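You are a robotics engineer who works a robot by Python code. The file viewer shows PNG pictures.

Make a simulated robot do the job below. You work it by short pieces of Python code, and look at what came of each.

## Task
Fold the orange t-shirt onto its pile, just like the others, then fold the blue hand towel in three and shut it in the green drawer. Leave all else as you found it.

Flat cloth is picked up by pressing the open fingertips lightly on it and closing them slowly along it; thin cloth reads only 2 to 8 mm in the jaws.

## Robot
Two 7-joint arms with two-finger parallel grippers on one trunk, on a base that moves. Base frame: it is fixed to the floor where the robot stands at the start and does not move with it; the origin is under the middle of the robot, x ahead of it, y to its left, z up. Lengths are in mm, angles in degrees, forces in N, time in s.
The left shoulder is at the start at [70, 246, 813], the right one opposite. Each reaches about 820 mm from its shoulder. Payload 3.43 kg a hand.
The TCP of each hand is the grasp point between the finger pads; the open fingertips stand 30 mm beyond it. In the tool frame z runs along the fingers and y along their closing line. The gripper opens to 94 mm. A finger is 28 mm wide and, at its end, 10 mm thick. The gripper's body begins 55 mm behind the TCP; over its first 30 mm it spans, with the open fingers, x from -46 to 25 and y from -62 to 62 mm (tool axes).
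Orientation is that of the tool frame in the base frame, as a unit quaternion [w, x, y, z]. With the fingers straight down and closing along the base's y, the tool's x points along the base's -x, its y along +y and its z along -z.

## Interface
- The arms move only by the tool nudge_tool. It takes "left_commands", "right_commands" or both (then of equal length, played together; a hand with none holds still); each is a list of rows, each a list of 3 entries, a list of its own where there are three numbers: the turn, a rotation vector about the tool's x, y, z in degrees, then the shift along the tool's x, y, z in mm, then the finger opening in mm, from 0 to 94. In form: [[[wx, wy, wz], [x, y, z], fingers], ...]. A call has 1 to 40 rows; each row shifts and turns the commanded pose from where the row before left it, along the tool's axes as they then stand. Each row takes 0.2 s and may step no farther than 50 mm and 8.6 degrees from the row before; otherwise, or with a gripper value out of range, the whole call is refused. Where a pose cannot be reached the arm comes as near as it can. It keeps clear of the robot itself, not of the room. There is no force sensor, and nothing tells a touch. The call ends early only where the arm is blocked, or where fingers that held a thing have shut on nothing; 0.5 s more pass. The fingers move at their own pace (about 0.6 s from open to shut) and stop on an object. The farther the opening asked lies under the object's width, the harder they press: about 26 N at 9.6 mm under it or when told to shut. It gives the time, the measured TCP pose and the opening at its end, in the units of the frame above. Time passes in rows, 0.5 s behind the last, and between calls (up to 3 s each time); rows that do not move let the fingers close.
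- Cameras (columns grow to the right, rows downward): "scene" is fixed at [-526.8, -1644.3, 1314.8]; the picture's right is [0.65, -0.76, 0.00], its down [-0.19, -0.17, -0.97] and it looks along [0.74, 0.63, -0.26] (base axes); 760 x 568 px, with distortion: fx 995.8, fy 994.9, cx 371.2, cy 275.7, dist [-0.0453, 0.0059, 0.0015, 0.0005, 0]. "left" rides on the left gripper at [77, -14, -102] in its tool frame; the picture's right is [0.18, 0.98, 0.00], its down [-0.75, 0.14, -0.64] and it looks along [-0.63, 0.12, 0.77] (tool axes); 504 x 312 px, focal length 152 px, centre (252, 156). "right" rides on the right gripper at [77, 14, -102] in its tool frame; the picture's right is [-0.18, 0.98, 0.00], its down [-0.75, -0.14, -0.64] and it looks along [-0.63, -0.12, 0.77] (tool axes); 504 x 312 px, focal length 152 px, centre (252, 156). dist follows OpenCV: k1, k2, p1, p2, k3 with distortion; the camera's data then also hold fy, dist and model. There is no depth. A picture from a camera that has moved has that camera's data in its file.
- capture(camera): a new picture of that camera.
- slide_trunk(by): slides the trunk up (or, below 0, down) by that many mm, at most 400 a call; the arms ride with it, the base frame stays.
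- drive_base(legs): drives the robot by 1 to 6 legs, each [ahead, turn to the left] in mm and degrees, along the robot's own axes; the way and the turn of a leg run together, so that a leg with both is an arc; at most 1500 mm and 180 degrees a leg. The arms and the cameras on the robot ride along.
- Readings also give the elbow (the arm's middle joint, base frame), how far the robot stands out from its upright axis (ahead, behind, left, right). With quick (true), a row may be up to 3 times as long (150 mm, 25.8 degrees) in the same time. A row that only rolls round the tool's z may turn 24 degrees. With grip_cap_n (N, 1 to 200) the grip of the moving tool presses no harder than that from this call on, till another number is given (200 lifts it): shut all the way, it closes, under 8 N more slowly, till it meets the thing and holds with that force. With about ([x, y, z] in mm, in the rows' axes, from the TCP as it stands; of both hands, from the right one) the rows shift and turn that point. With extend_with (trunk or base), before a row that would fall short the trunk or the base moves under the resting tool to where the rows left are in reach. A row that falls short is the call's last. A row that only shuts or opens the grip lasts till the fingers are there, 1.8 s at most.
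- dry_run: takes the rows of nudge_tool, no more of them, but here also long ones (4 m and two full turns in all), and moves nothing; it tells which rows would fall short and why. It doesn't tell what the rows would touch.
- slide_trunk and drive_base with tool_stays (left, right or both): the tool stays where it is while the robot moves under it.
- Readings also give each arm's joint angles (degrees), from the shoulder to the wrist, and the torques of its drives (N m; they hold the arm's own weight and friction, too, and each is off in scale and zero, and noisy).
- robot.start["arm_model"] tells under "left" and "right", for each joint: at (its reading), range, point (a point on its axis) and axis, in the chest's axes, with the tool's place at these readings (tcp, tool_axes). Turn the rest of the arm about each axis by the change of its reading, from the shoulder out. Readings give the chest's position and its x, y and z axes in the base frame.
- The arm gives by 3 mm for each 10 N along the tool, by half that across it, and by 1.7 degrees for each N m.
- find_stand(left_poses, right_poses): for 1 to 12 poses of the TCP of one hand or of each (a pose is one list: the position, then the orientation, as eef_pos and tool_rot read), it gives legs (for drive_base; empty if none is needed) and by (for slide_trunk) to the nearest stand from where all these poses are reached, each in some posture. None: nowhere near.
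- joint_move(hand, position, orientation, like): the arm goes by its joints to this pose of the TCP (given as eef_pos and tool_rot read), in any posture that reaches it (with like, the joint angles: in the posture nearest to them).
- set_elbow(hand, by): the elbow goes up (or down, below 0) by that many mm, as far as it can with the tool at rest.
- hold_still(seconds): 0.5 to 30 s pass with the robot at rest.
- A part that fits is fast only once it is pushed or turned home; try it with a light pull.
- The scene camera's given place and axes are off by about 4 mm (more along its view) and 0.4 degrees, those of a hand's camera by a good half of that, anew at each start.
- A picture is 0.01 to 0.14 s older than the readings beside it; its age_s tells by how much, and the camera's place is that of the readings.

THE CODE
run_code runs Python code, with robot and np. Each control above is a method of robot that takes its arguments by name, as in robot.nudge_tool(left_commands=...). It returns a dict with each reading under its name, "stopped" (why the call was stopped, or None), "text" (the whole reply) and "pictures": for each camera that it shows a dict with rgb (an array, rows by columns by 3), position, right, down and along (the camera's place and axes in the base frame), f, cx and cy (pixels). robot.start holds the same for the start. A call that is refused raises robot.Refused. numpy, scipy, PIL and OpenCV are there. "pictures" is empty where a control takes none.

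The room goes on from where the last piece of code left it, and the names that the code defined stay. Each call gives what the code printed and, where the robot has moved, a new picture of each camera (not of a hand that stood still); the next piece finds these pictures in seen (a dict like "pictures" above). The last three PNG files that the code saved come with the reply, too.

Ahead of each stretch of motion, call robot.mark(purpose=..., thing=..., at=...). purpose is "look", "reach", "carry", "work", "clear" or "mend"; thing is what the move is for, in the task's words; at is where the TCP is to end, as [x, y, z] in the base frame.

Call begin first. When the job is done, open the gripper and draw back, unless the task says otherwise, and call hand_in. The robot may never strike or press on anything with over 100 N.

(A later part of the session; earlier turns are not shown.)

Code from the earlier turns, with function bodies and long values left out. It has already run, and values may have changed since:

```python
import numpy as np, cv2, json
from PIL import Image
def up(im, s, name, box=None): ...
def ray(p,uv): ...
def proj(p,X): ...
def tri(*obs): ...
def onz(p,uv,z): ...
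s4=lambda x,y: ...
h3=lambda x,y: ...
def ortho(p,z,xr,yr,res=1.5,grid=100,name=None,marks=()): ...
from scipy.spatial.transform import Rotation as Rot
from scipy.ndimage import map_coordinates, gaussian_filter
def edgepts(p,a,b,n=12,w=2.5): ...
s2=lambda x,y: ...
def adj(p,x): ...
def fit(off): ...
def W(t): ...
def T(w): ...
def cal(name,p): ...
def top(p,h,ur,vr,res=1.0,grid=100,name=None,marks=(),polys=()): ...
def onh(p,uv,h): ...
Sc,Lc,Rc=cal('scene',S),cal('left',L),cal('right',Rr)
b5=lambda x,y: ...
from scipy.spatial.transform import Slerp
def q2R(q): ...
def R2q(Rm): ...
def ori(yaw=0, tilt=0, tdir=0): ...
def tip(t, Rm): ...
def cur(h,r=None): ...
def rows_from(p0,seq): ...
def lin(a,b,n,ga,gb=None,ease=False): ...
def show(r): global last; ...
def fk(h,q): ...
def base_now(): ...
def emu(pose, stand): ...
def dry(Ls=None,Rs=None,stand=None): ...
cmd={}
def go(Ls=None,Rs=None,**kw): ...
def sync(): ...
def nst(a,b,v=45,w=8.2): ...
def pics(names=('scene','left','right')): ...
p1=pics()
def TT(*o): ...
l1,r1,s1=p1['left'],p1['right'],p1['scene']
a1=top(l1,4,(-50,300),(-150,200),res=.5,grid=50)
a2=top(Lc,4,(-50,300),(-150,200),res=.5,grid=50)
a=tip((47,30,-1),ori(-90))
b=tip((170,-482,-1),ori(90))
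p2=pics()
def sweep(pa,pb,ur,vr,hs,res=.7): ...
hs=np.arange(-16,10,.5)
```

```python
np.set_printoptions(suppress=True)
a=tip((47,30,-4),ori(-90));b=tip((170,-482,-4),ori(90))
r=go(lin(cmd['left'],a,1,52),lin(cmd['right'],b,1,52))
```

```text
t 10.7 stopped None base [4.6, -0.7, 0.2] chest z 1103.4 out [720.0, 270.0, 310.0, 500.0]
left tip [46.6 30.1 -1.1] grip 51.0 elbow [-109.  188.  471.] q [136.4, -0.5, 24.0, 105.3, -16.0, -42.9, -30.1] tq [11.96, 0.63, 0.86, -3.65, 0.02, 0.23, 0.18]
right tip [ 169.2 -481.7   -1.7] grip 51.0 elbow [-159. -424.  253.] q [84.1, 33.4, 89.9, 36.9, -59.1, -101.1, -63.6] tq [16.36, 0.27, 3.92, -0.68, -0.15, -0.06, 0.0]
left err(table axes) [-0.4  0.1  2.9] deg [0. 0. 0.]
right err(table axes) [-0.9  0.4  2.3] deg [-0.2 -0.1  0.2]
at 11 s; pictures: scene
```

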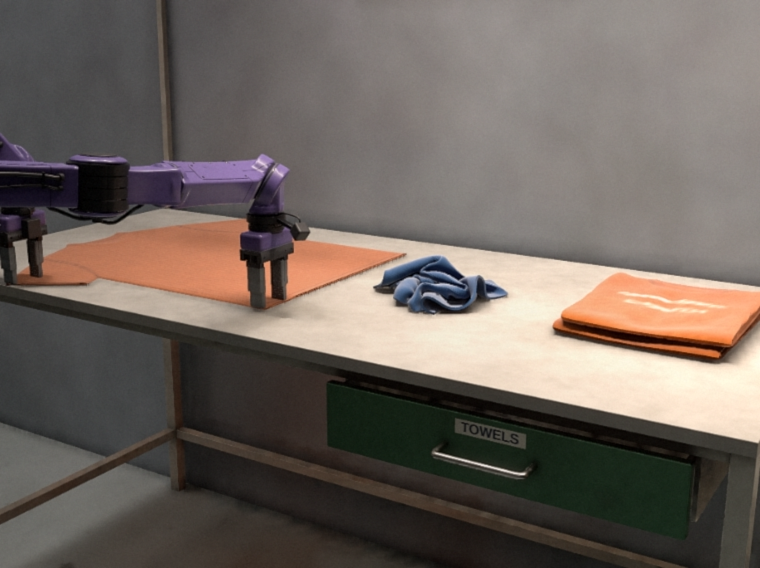

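```python
robot.mark(purpose='work',thing='orange t-shirt',at=list(map(float,a[0])))
r=go(lin(cmd['left'],a,9,52,0)+lin(a,a,1,0),lin(cmd['right'],b,9,52,0)+lin(b,b,1,0))
p3=pics()
up(p3['left']['rgb'],6,'a.png',(170,60,340,190));up(p3['right']['rgb'],6,'b.png',(170,60,340,190));up(p3['scene']['rgb'],4,'c.png',(0,180,420,330))
```

```text
t 19.7 stopped None base [4.6, -0.7, 0.2] chest z 1103.3 out [720.0, 270.0, 310.0, 500.0]
left tip [46.4 29.6 -1.1] grip 3.8 elbow [-108.  189.  471.] q [136.5, -0.3, 24.0, 105.4, -16.1, -42.6, -30.3] tq [12.56, 1.05, 1.35, -3.23, 0.1, 0.17, 0.15]
right tip [ 168.8 -481.4   -1.7] grip 7.0 elbow [-160. -425.  253.] q [84.2, 33.6, 89.7, 37.0, -58.7, -101.0, -63.3] tq [16.37, -0.1, 4.38, -0.09, 0.19, 0.22, 0.02]
left err(table axes) [-0.6 -0.2  2.9] deg [-0.3  0.   0. ]
right err(table axes) [-1.2  0.6  2.3] deg [ 0.1 -0.2 -0.2]
at 20 s; pictures: scene, right, left, a.png, b.png, c.png
```

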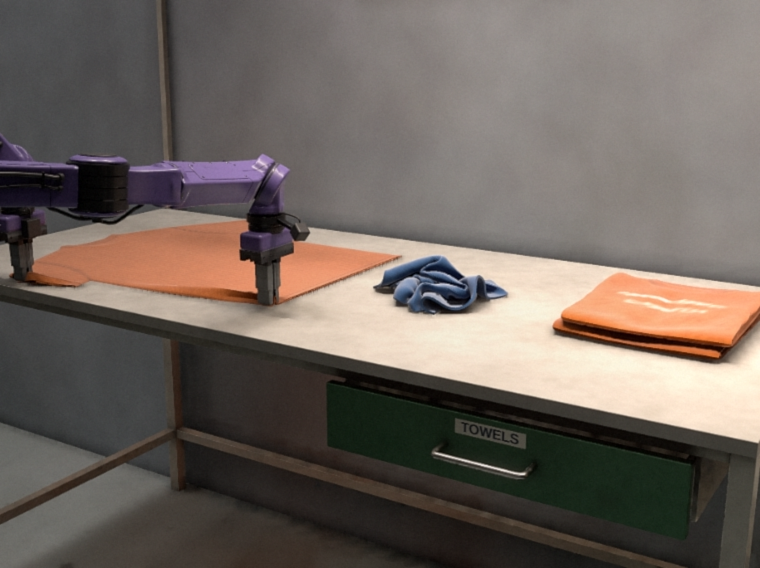

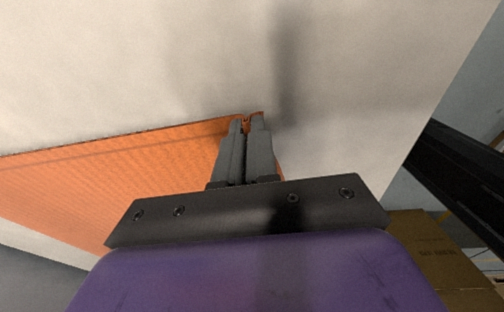

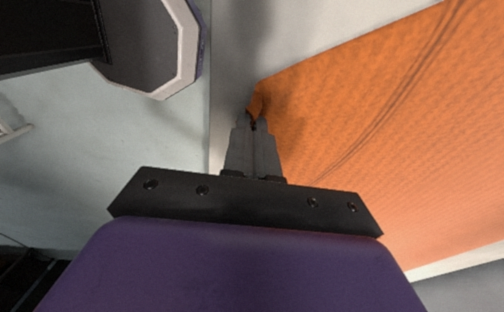

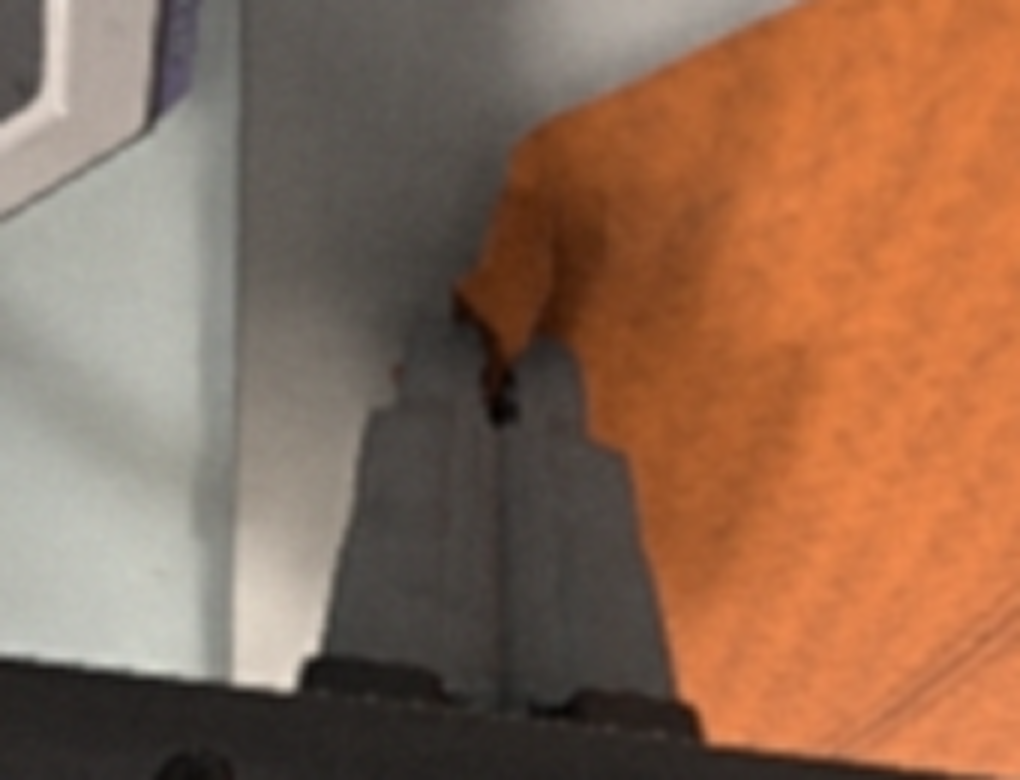

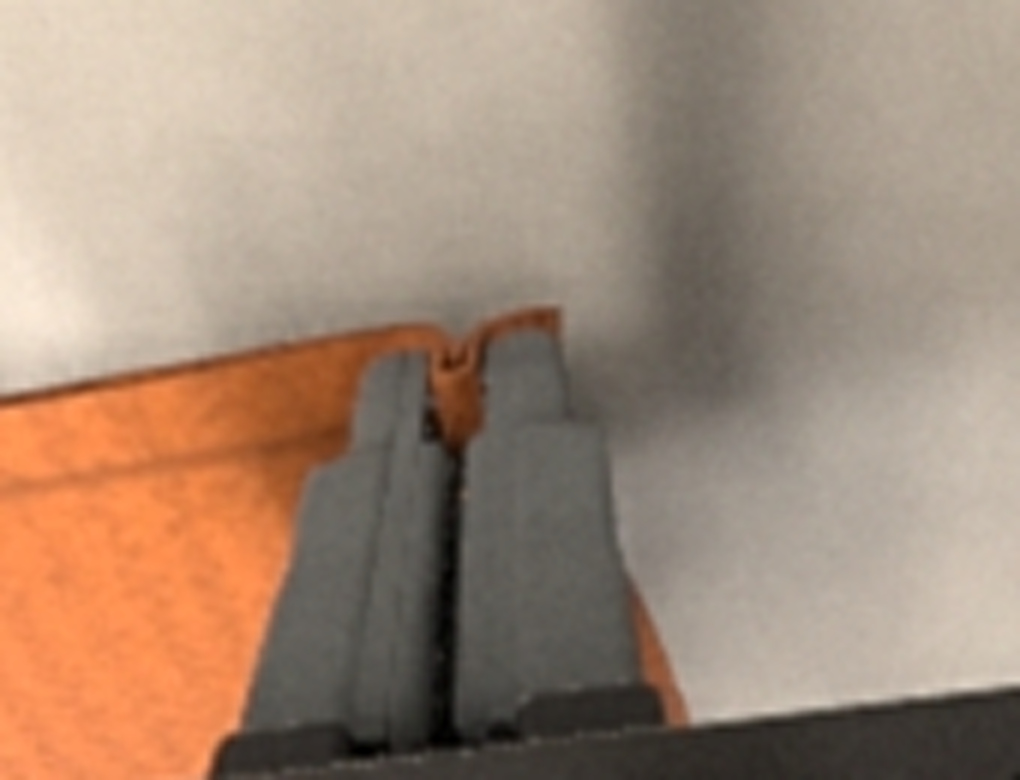

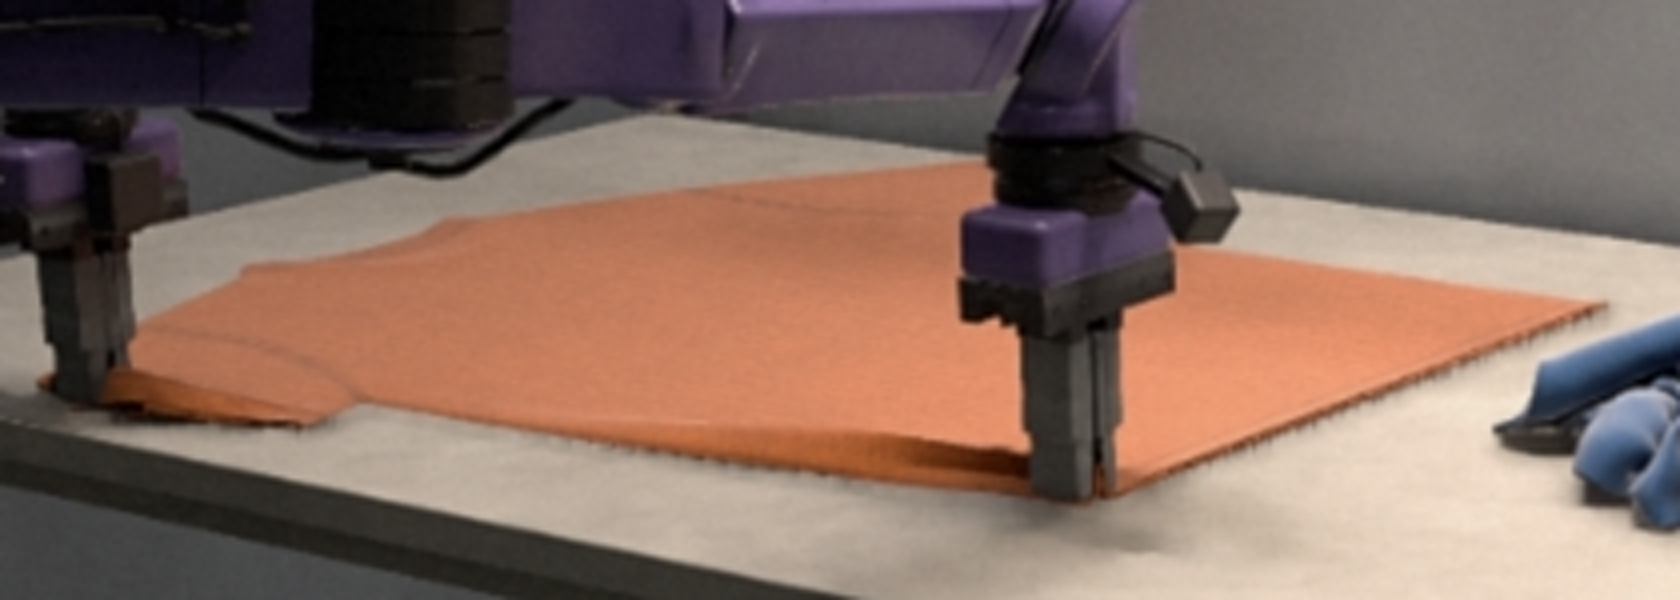

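```python
from scipy.interpolate import PchipInterpolator
def path(h,way,g=None):
    # way: list of (row index, tip (u,v,h), R[, grip]); starts from the commanded pose at row 0
    p0,Rm0,g0=cmd[h]
    ks=[0]+[w[0] for w in way]
    Pp=np.array([T(p0+30*Rm0[:,2])]+[np.array(w[1],float) for w in way])
    Rs=Rot.from_matrix([Rm0]+[w[2] for w in way]);sl=Slerp(ks,Rs)
    gs=[g0]
    for w in way: gs.append(w[3] if len(w)>3 else gs[-1])
    f=PchipInterpolator(ks,Pp)
    return [(*tip(f(k),sl(k).as_matrix()),float(np.interp(k,ks,gs))) for k in range(1,ks[-1]+1)]
Ls=path('left',[(2,(32,30,8),ori(-90)),(9,(-128,30,14),ori(-90)),(11,(-122,30,45),ori(-90)),(14,(-60,30,112),ori(-90))])
Rs=path('right',[(2,(155,-482,8),ori(90)),(9,(-5,-482,14),ori(90)),(11,(-2,-482,20),ori(90)),(14,(15,-482,36),ori(90))])
robot.mark(purpose='work',thing='orange t-shirt',at=list(map(float,Ls[-1][0])))
r=go(Ls,Rs)
p4=pics()
up(p4['scene']['rgb'],4,'a.png',(0,180,420,350))
top(p4['scene'],3,(-100,700),(-600,400),name='b.png',grid=50);
```

```text
t 23.2 stopped None base [4.6, -0.7, 0.2] chest z 1102.8 out [570.0, 270.0, 340.0, 580.0]
left tip [-60.5  29.7 113.1] grip 3.8 elbow [-214.  237.  549.] q [163.1, 7.1, 34.3, 126.3, -7.2, -52.8, -20.7] tq [9.81, 1.8, 1.3, -5.75, 0.15, 0.14, 0.18]
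right tip [  14.  -481.4   36.7] grip 3.8 elbow [-318. -534.  276.] q [89.1, 72.3, 87.6, 94.6, -57.4, -104.8, -42.6] tq [12.07, -0.68, 8.57, -0.43, -0.12, 0.07, 0.02]
left err(table axes) [-0.4 -0.3  1.1] deg [-0.2  0.2  0. ]
right err(table axes) [-1.1  0.4  0.7] deg [ 0.2 -0.1 -0.2]
at 24 s; pictures: scene, right, left, a.png, b.png
```

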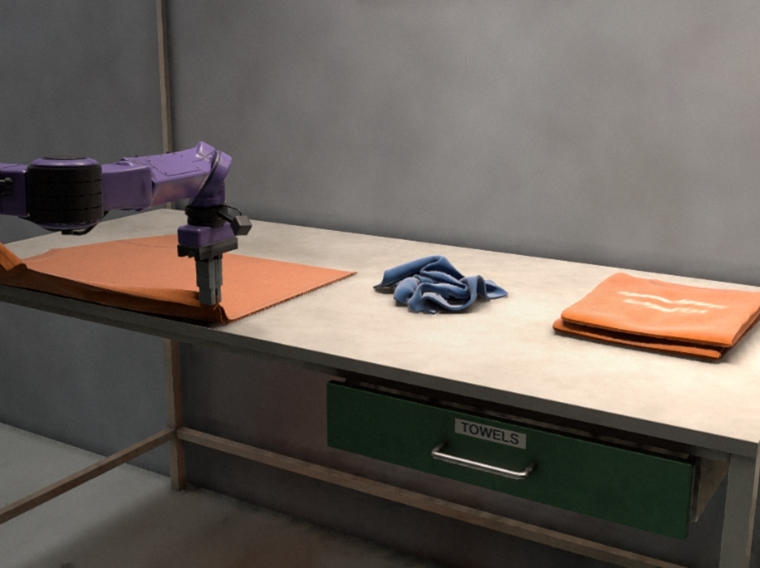

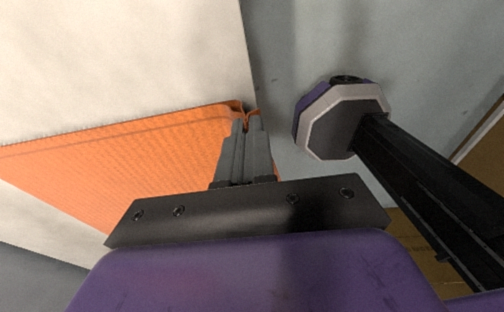

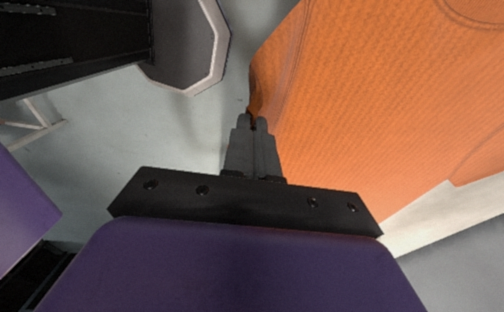

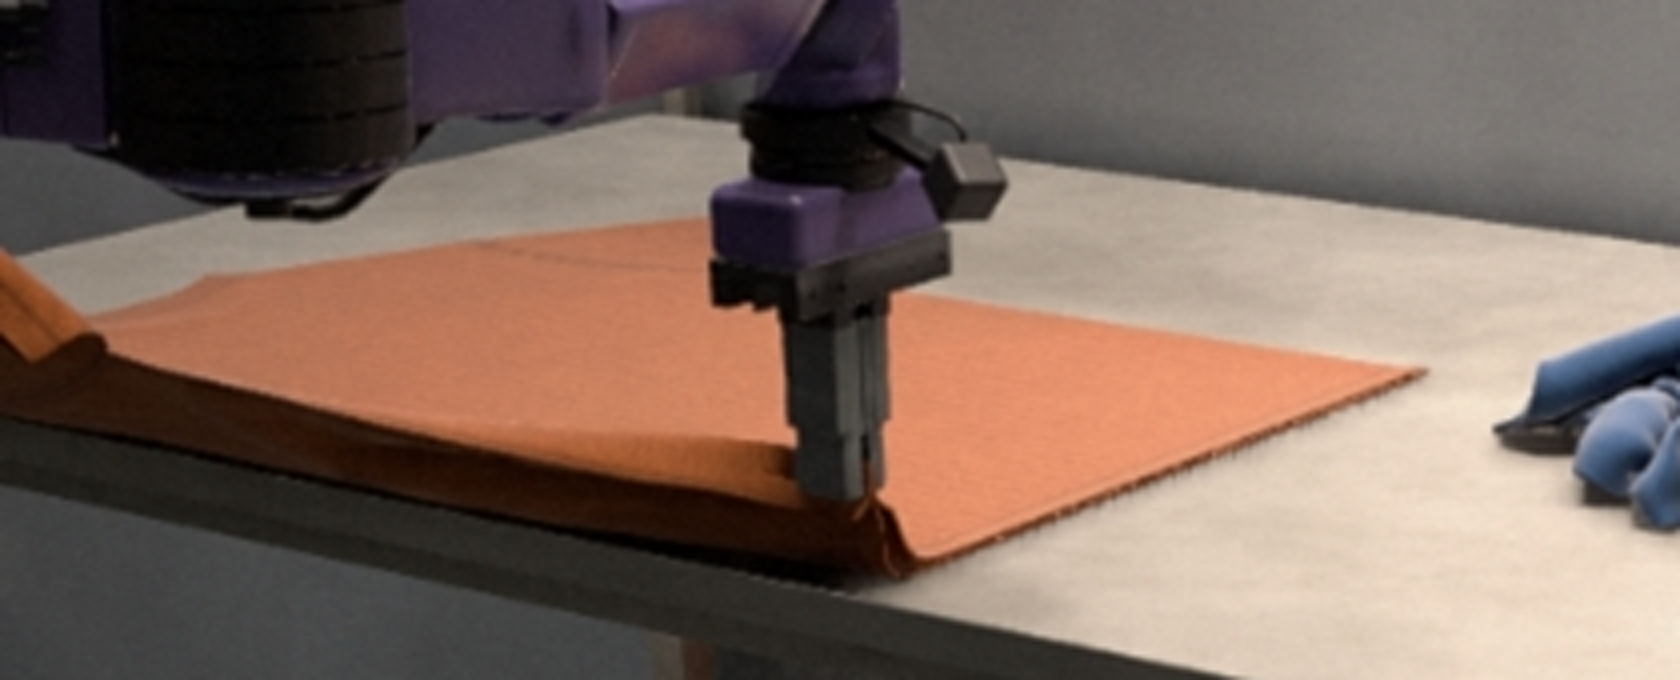

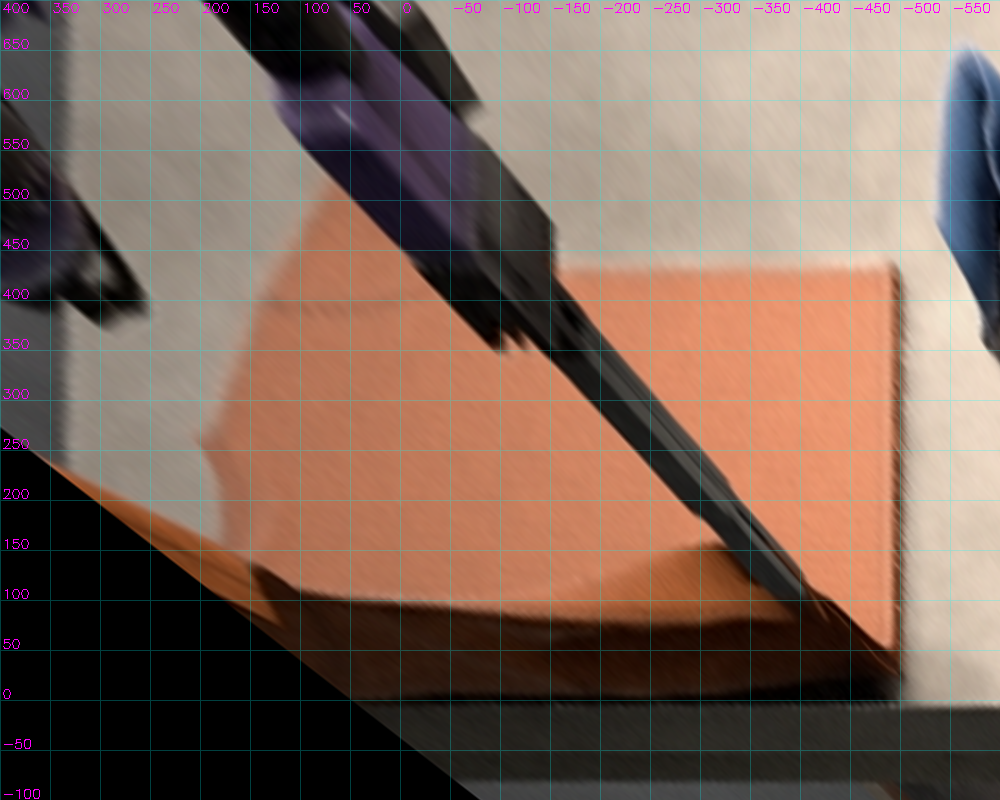

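```python
Ls=path('left',[(3,(30,30,138),ori(-90)),(6,(120,30,108),ori(-90,-4)),(9,(185,30,48),ori(-90,-9)),(11,(208,30,16),ori(-90,-12))])
Rs=path('right',[(3,(40,-482,42),ori(90)),(6,(65,-482,36),ori(90,-4)),(9,(82,-482,24),ori(90,-9)),(11,(87,-482,16),ori(90,-12))])
print(dry(Ls,Rs))
robot.mark(purpose='work',thing='orange t-shirt',at=list(map(float,Ls[-1][0])))
r=go(Ls,Rs)
p5=pics()
up(p5['scene']['rgb'],4,'a.png',(0,180,420,350))
up(p5['left']['rgb'],3,'b.png');up(p5['right']['rgb'],3,'c.png')
```

```text
every row is in reach
t 26.4 stopped None base [4.6, -0.7, 0.2] chest z 1101.2 out [730.0, 270.0, 310.0, 500.0]
left tip [207.4  29.9  16.3] grip 3.8 elbow [-43. 164. 313.] q [102.3, -2.8, 27.8, 34.6, 7.5, -98.9, -33.8] tq [20.29, -0.74, 1.16, -6.43, 0.08, 0.11, 0.18]
right tip [  86.1 -481.5   17.4] grip 3.8 elbow [-203. -472.  268.] q [88.3, 46.3, 84.5, 58.2, -47.2, -117.6, -46.8] tq [16.41, -0.19, 6.68, -0.76, -0.07, -0.13, 0.02]
left err(table axes) [-0.6 -0.3  0.3] deg [ 0.3 -0.1  0. ]
right err(table axes) [-1.   0.5  1.5] deg [-0.1 -0.2 -0.2]
at 27 s; pictures: scene, right, left, a.png, b.png, c.png
```

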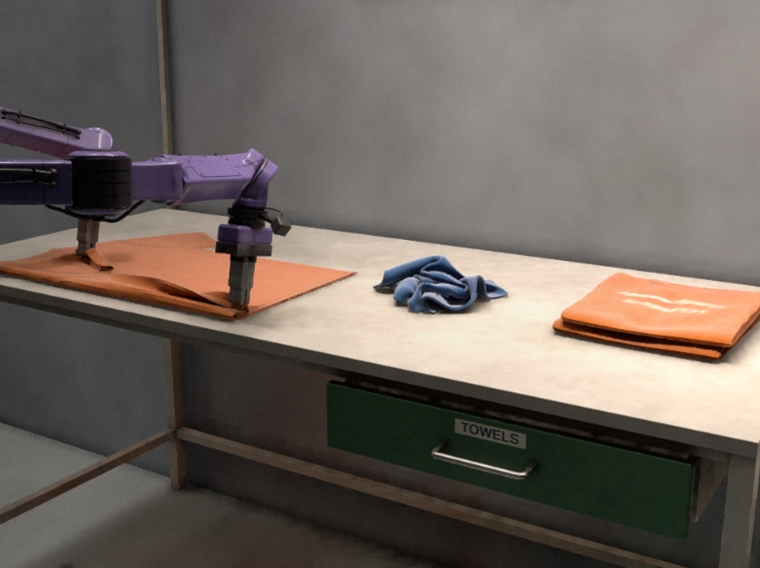

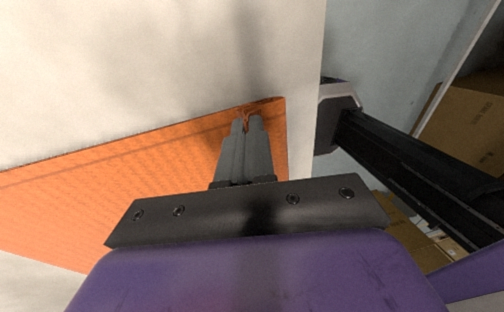

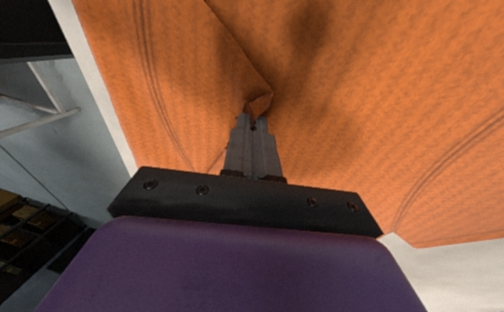

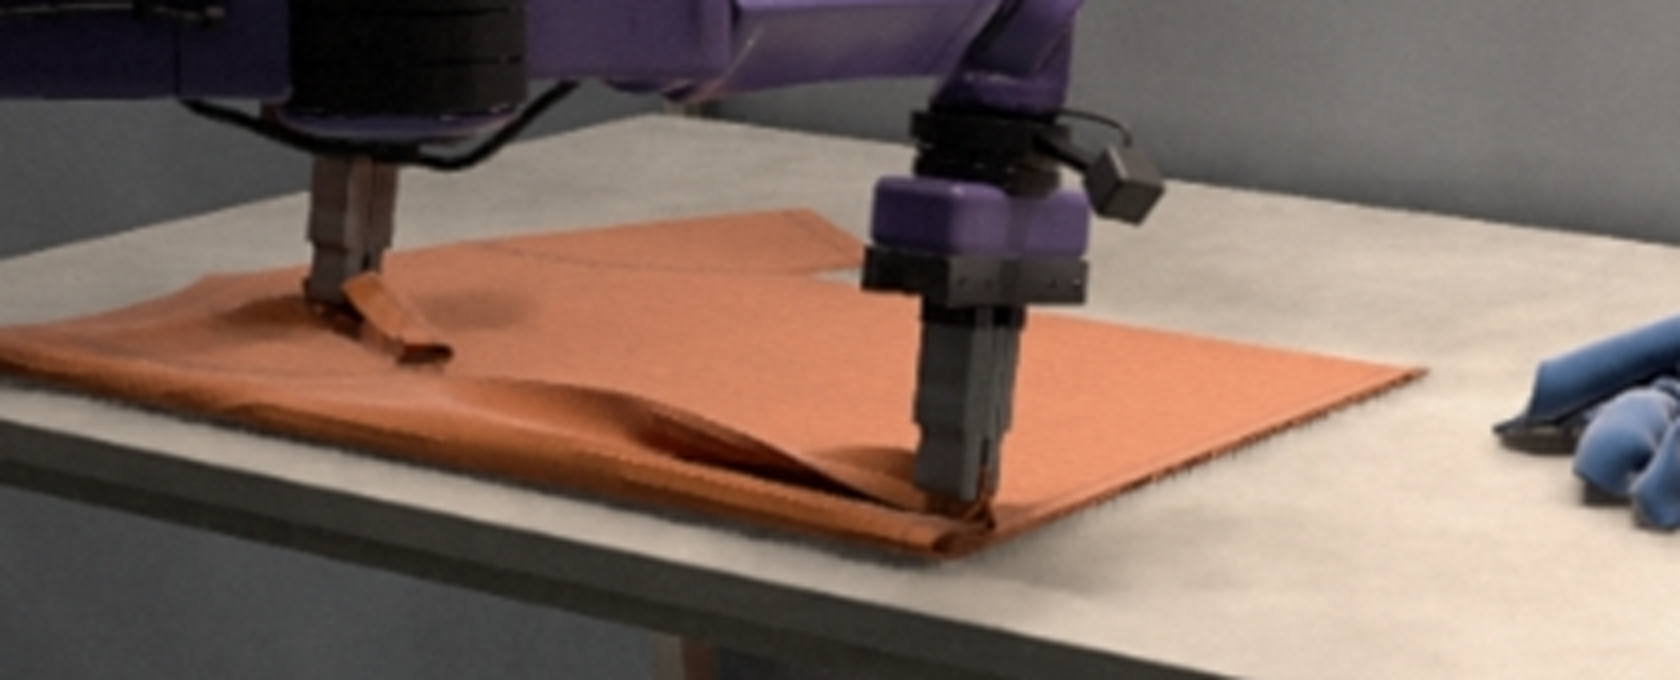

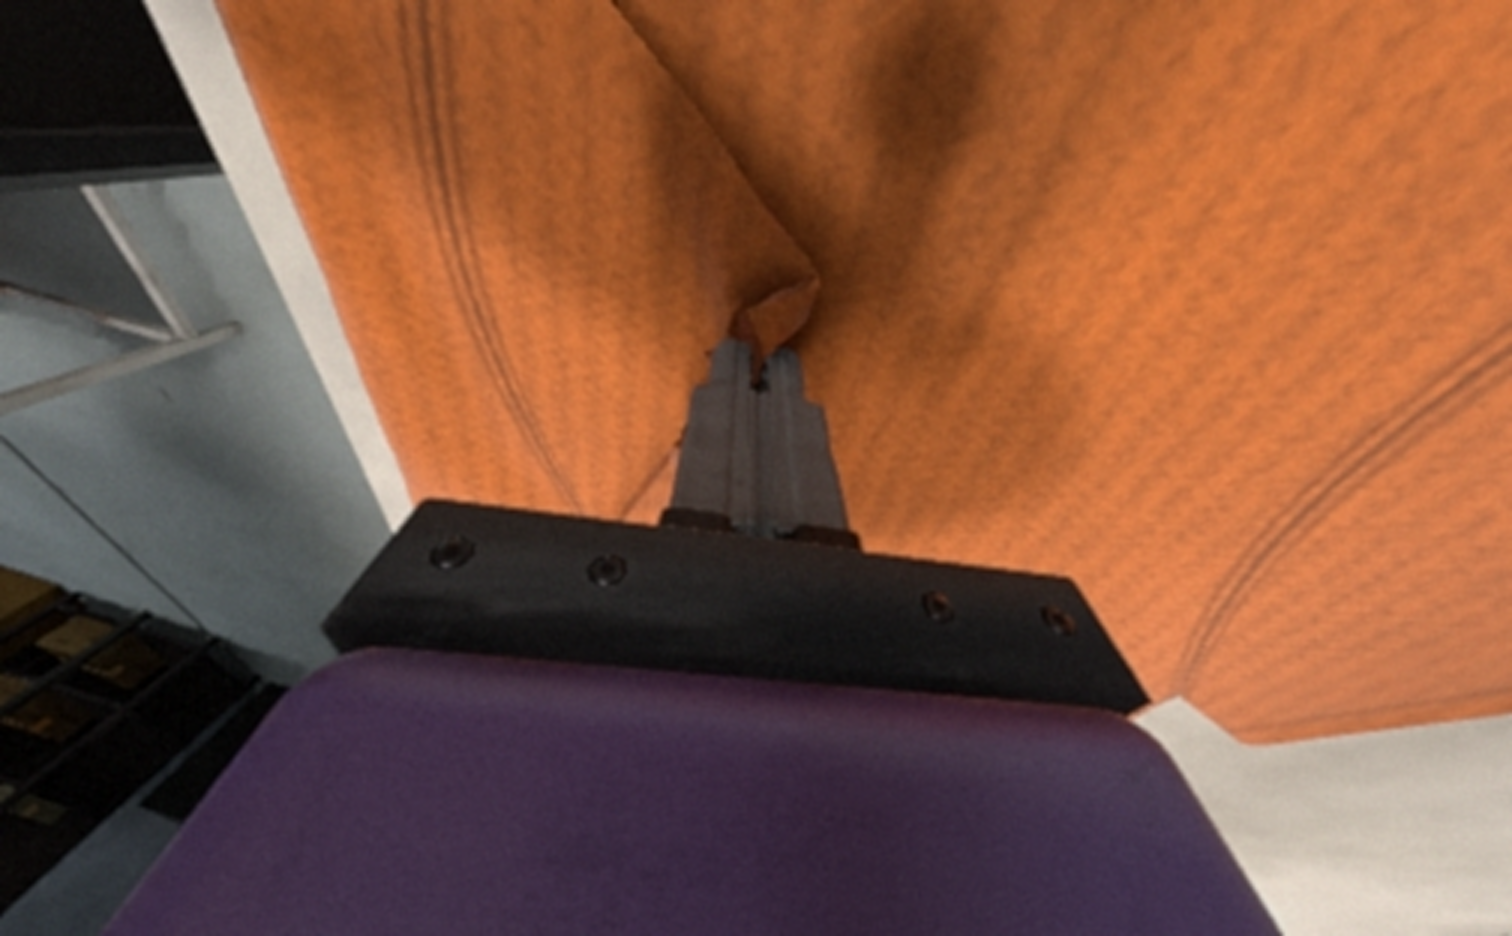

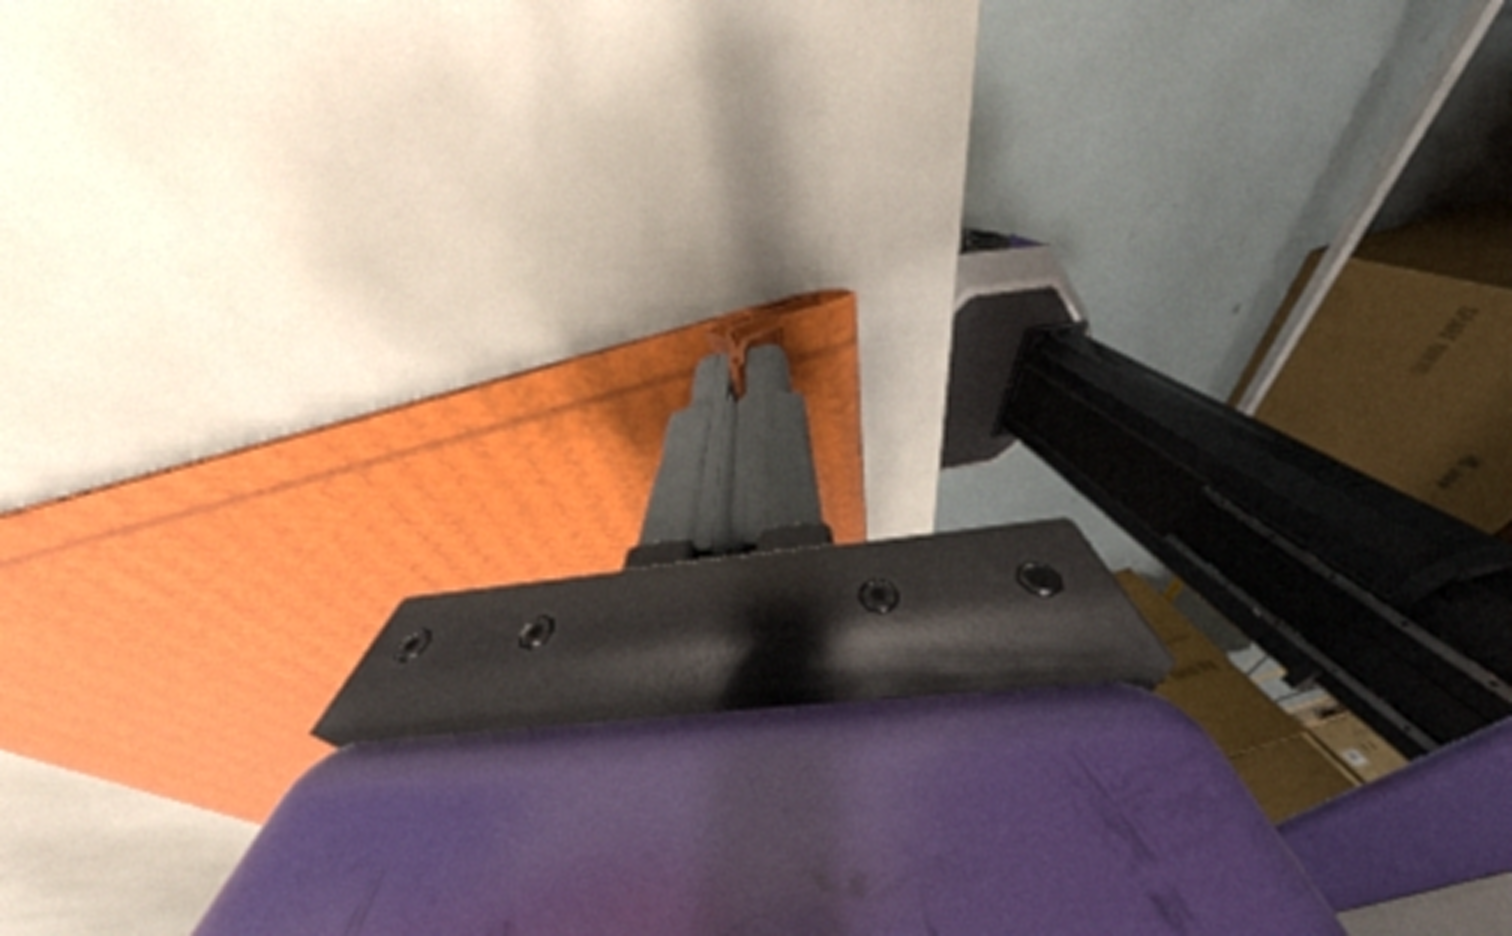

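```python
l,rr,s=p5['left'],p5['right'],p5['scene']
print('fold by left',[onh(l,h3(*q),8) for q in[(217,3),(300,230),(410,495)]],'edge',[onh(l,h3(*q),-1) for q in[(145,3),(392,525)]])
print('fold by right',[onh(rr,h3(*q),8) for q in[(856,295),(867,535)]],'edge',[onh(rr,h3(*q),-1) for q in[(980,3),(935,528)]])
print('far armpit',onh(l,h3(1180,696),3),'far cuff low',onh(l,h3(1245,745),3),'far side',onh(rr,h3(5,750),3),onh(rr,h3(255,820),3))
top(s,6,(-100,700),(-600,400),name='a.png',grid=50);
```

```text
fold by left [array([43., 96.,  8.]), array([40., 39.,  8.]), array([ 41., -88.,   8.])] edge [array([ 6., 91., -1.]), array([   8., -134.,   -1.])]
fold by right [array([  48., -502.,    8.]), array([  48., -385.,    8.])] edge [array([   8., -563.,   -1.]), array([   7., -364.,   -1.])]
far armpit [437. -76.   3.] far cuff low [487. -98.   3.] far side [ 441. -400.    3.] [ 437. -281.    3.]
at 27 s; pictures: a.png
```

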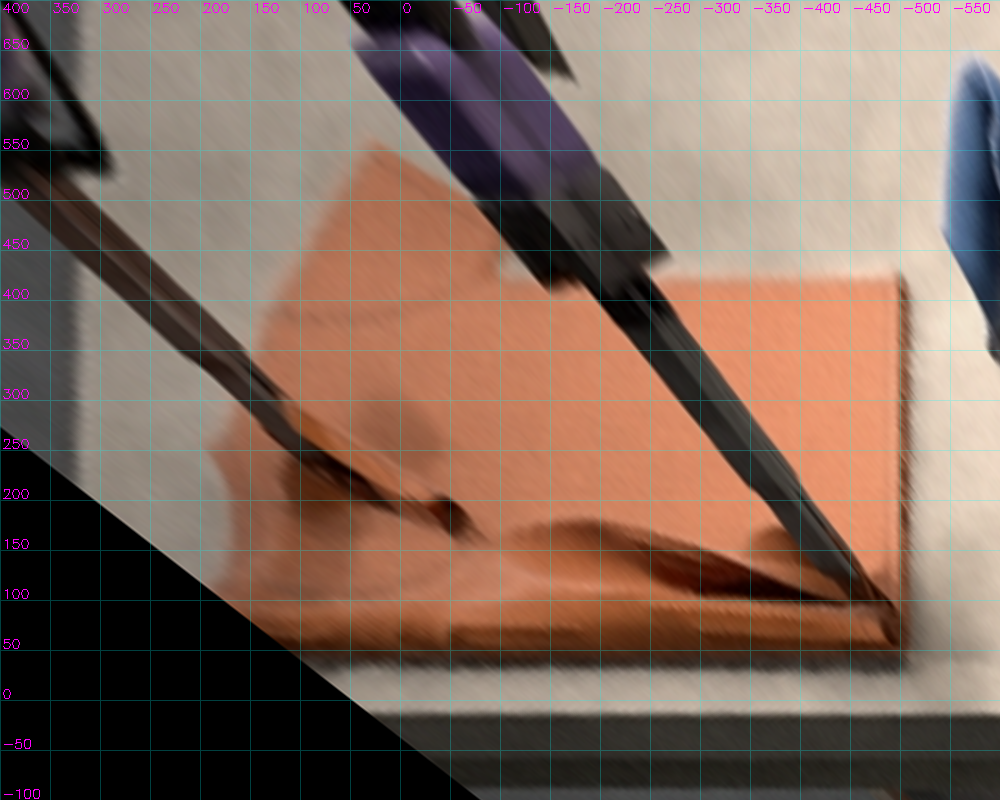

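```python
Ls=path('left',[(2,(226,30,15),ori(-90,-9),0),(5,(256,30,20),ori(-90,-3),70)])
Rs=path('right',[(2,(95,-482,15),ori(90,-9),0),(5,(125,-482,20),ori(90,-3),70)])
print(dry(Ls,Rs))
robot.mark(purpose='work',thing='orange t-shirt',at=list(map(float,Ls[-1][0])))
r=go(Ls,Rs)
p6=pics()
up(p6['scene']['rgb'],4,'a.png',(0,180,420,350))
up(p6['left']['rgb'],3,'b.png');up(p6['right']['rgb'],3,'c.png')
```

```text
every row is in reach
t 28.1 stopped None base [4.6, -0.7, 0.2] chest z 1101.2 out [740.0, 270.0, 310.0, 500.0]
left tip [255.4  30.   19.7] grip 69.7 elbow [-45. 147. 279.] q [95.7, -6.4, 26.2, 18.7, 5.2, -97.8, -37.5] tq [20.9, -1.23, 0.33, -6.74, 0.0, 0.32, 0.11]
right tip [ 124.3 -482.    20.6] grip 69.4 elbow [-198. -469.  268.] q [88.2, 45.2, 86.3, 56.3, -54.0, -107.0, -53.0] tq [16.92, -0.42, 7.0, -0.96, -0.11, 0.02, -0.01]
left err(table axes) [-0.5  0.1 -0.3] deg [-0.1  0.1  0.2]
right err(table axes) [-0.6  0.   0.6] deg [ 0.1  0.1 -0.2]
at 28 s; pictures: scene, right, left, a.png, b.png, c.png
```

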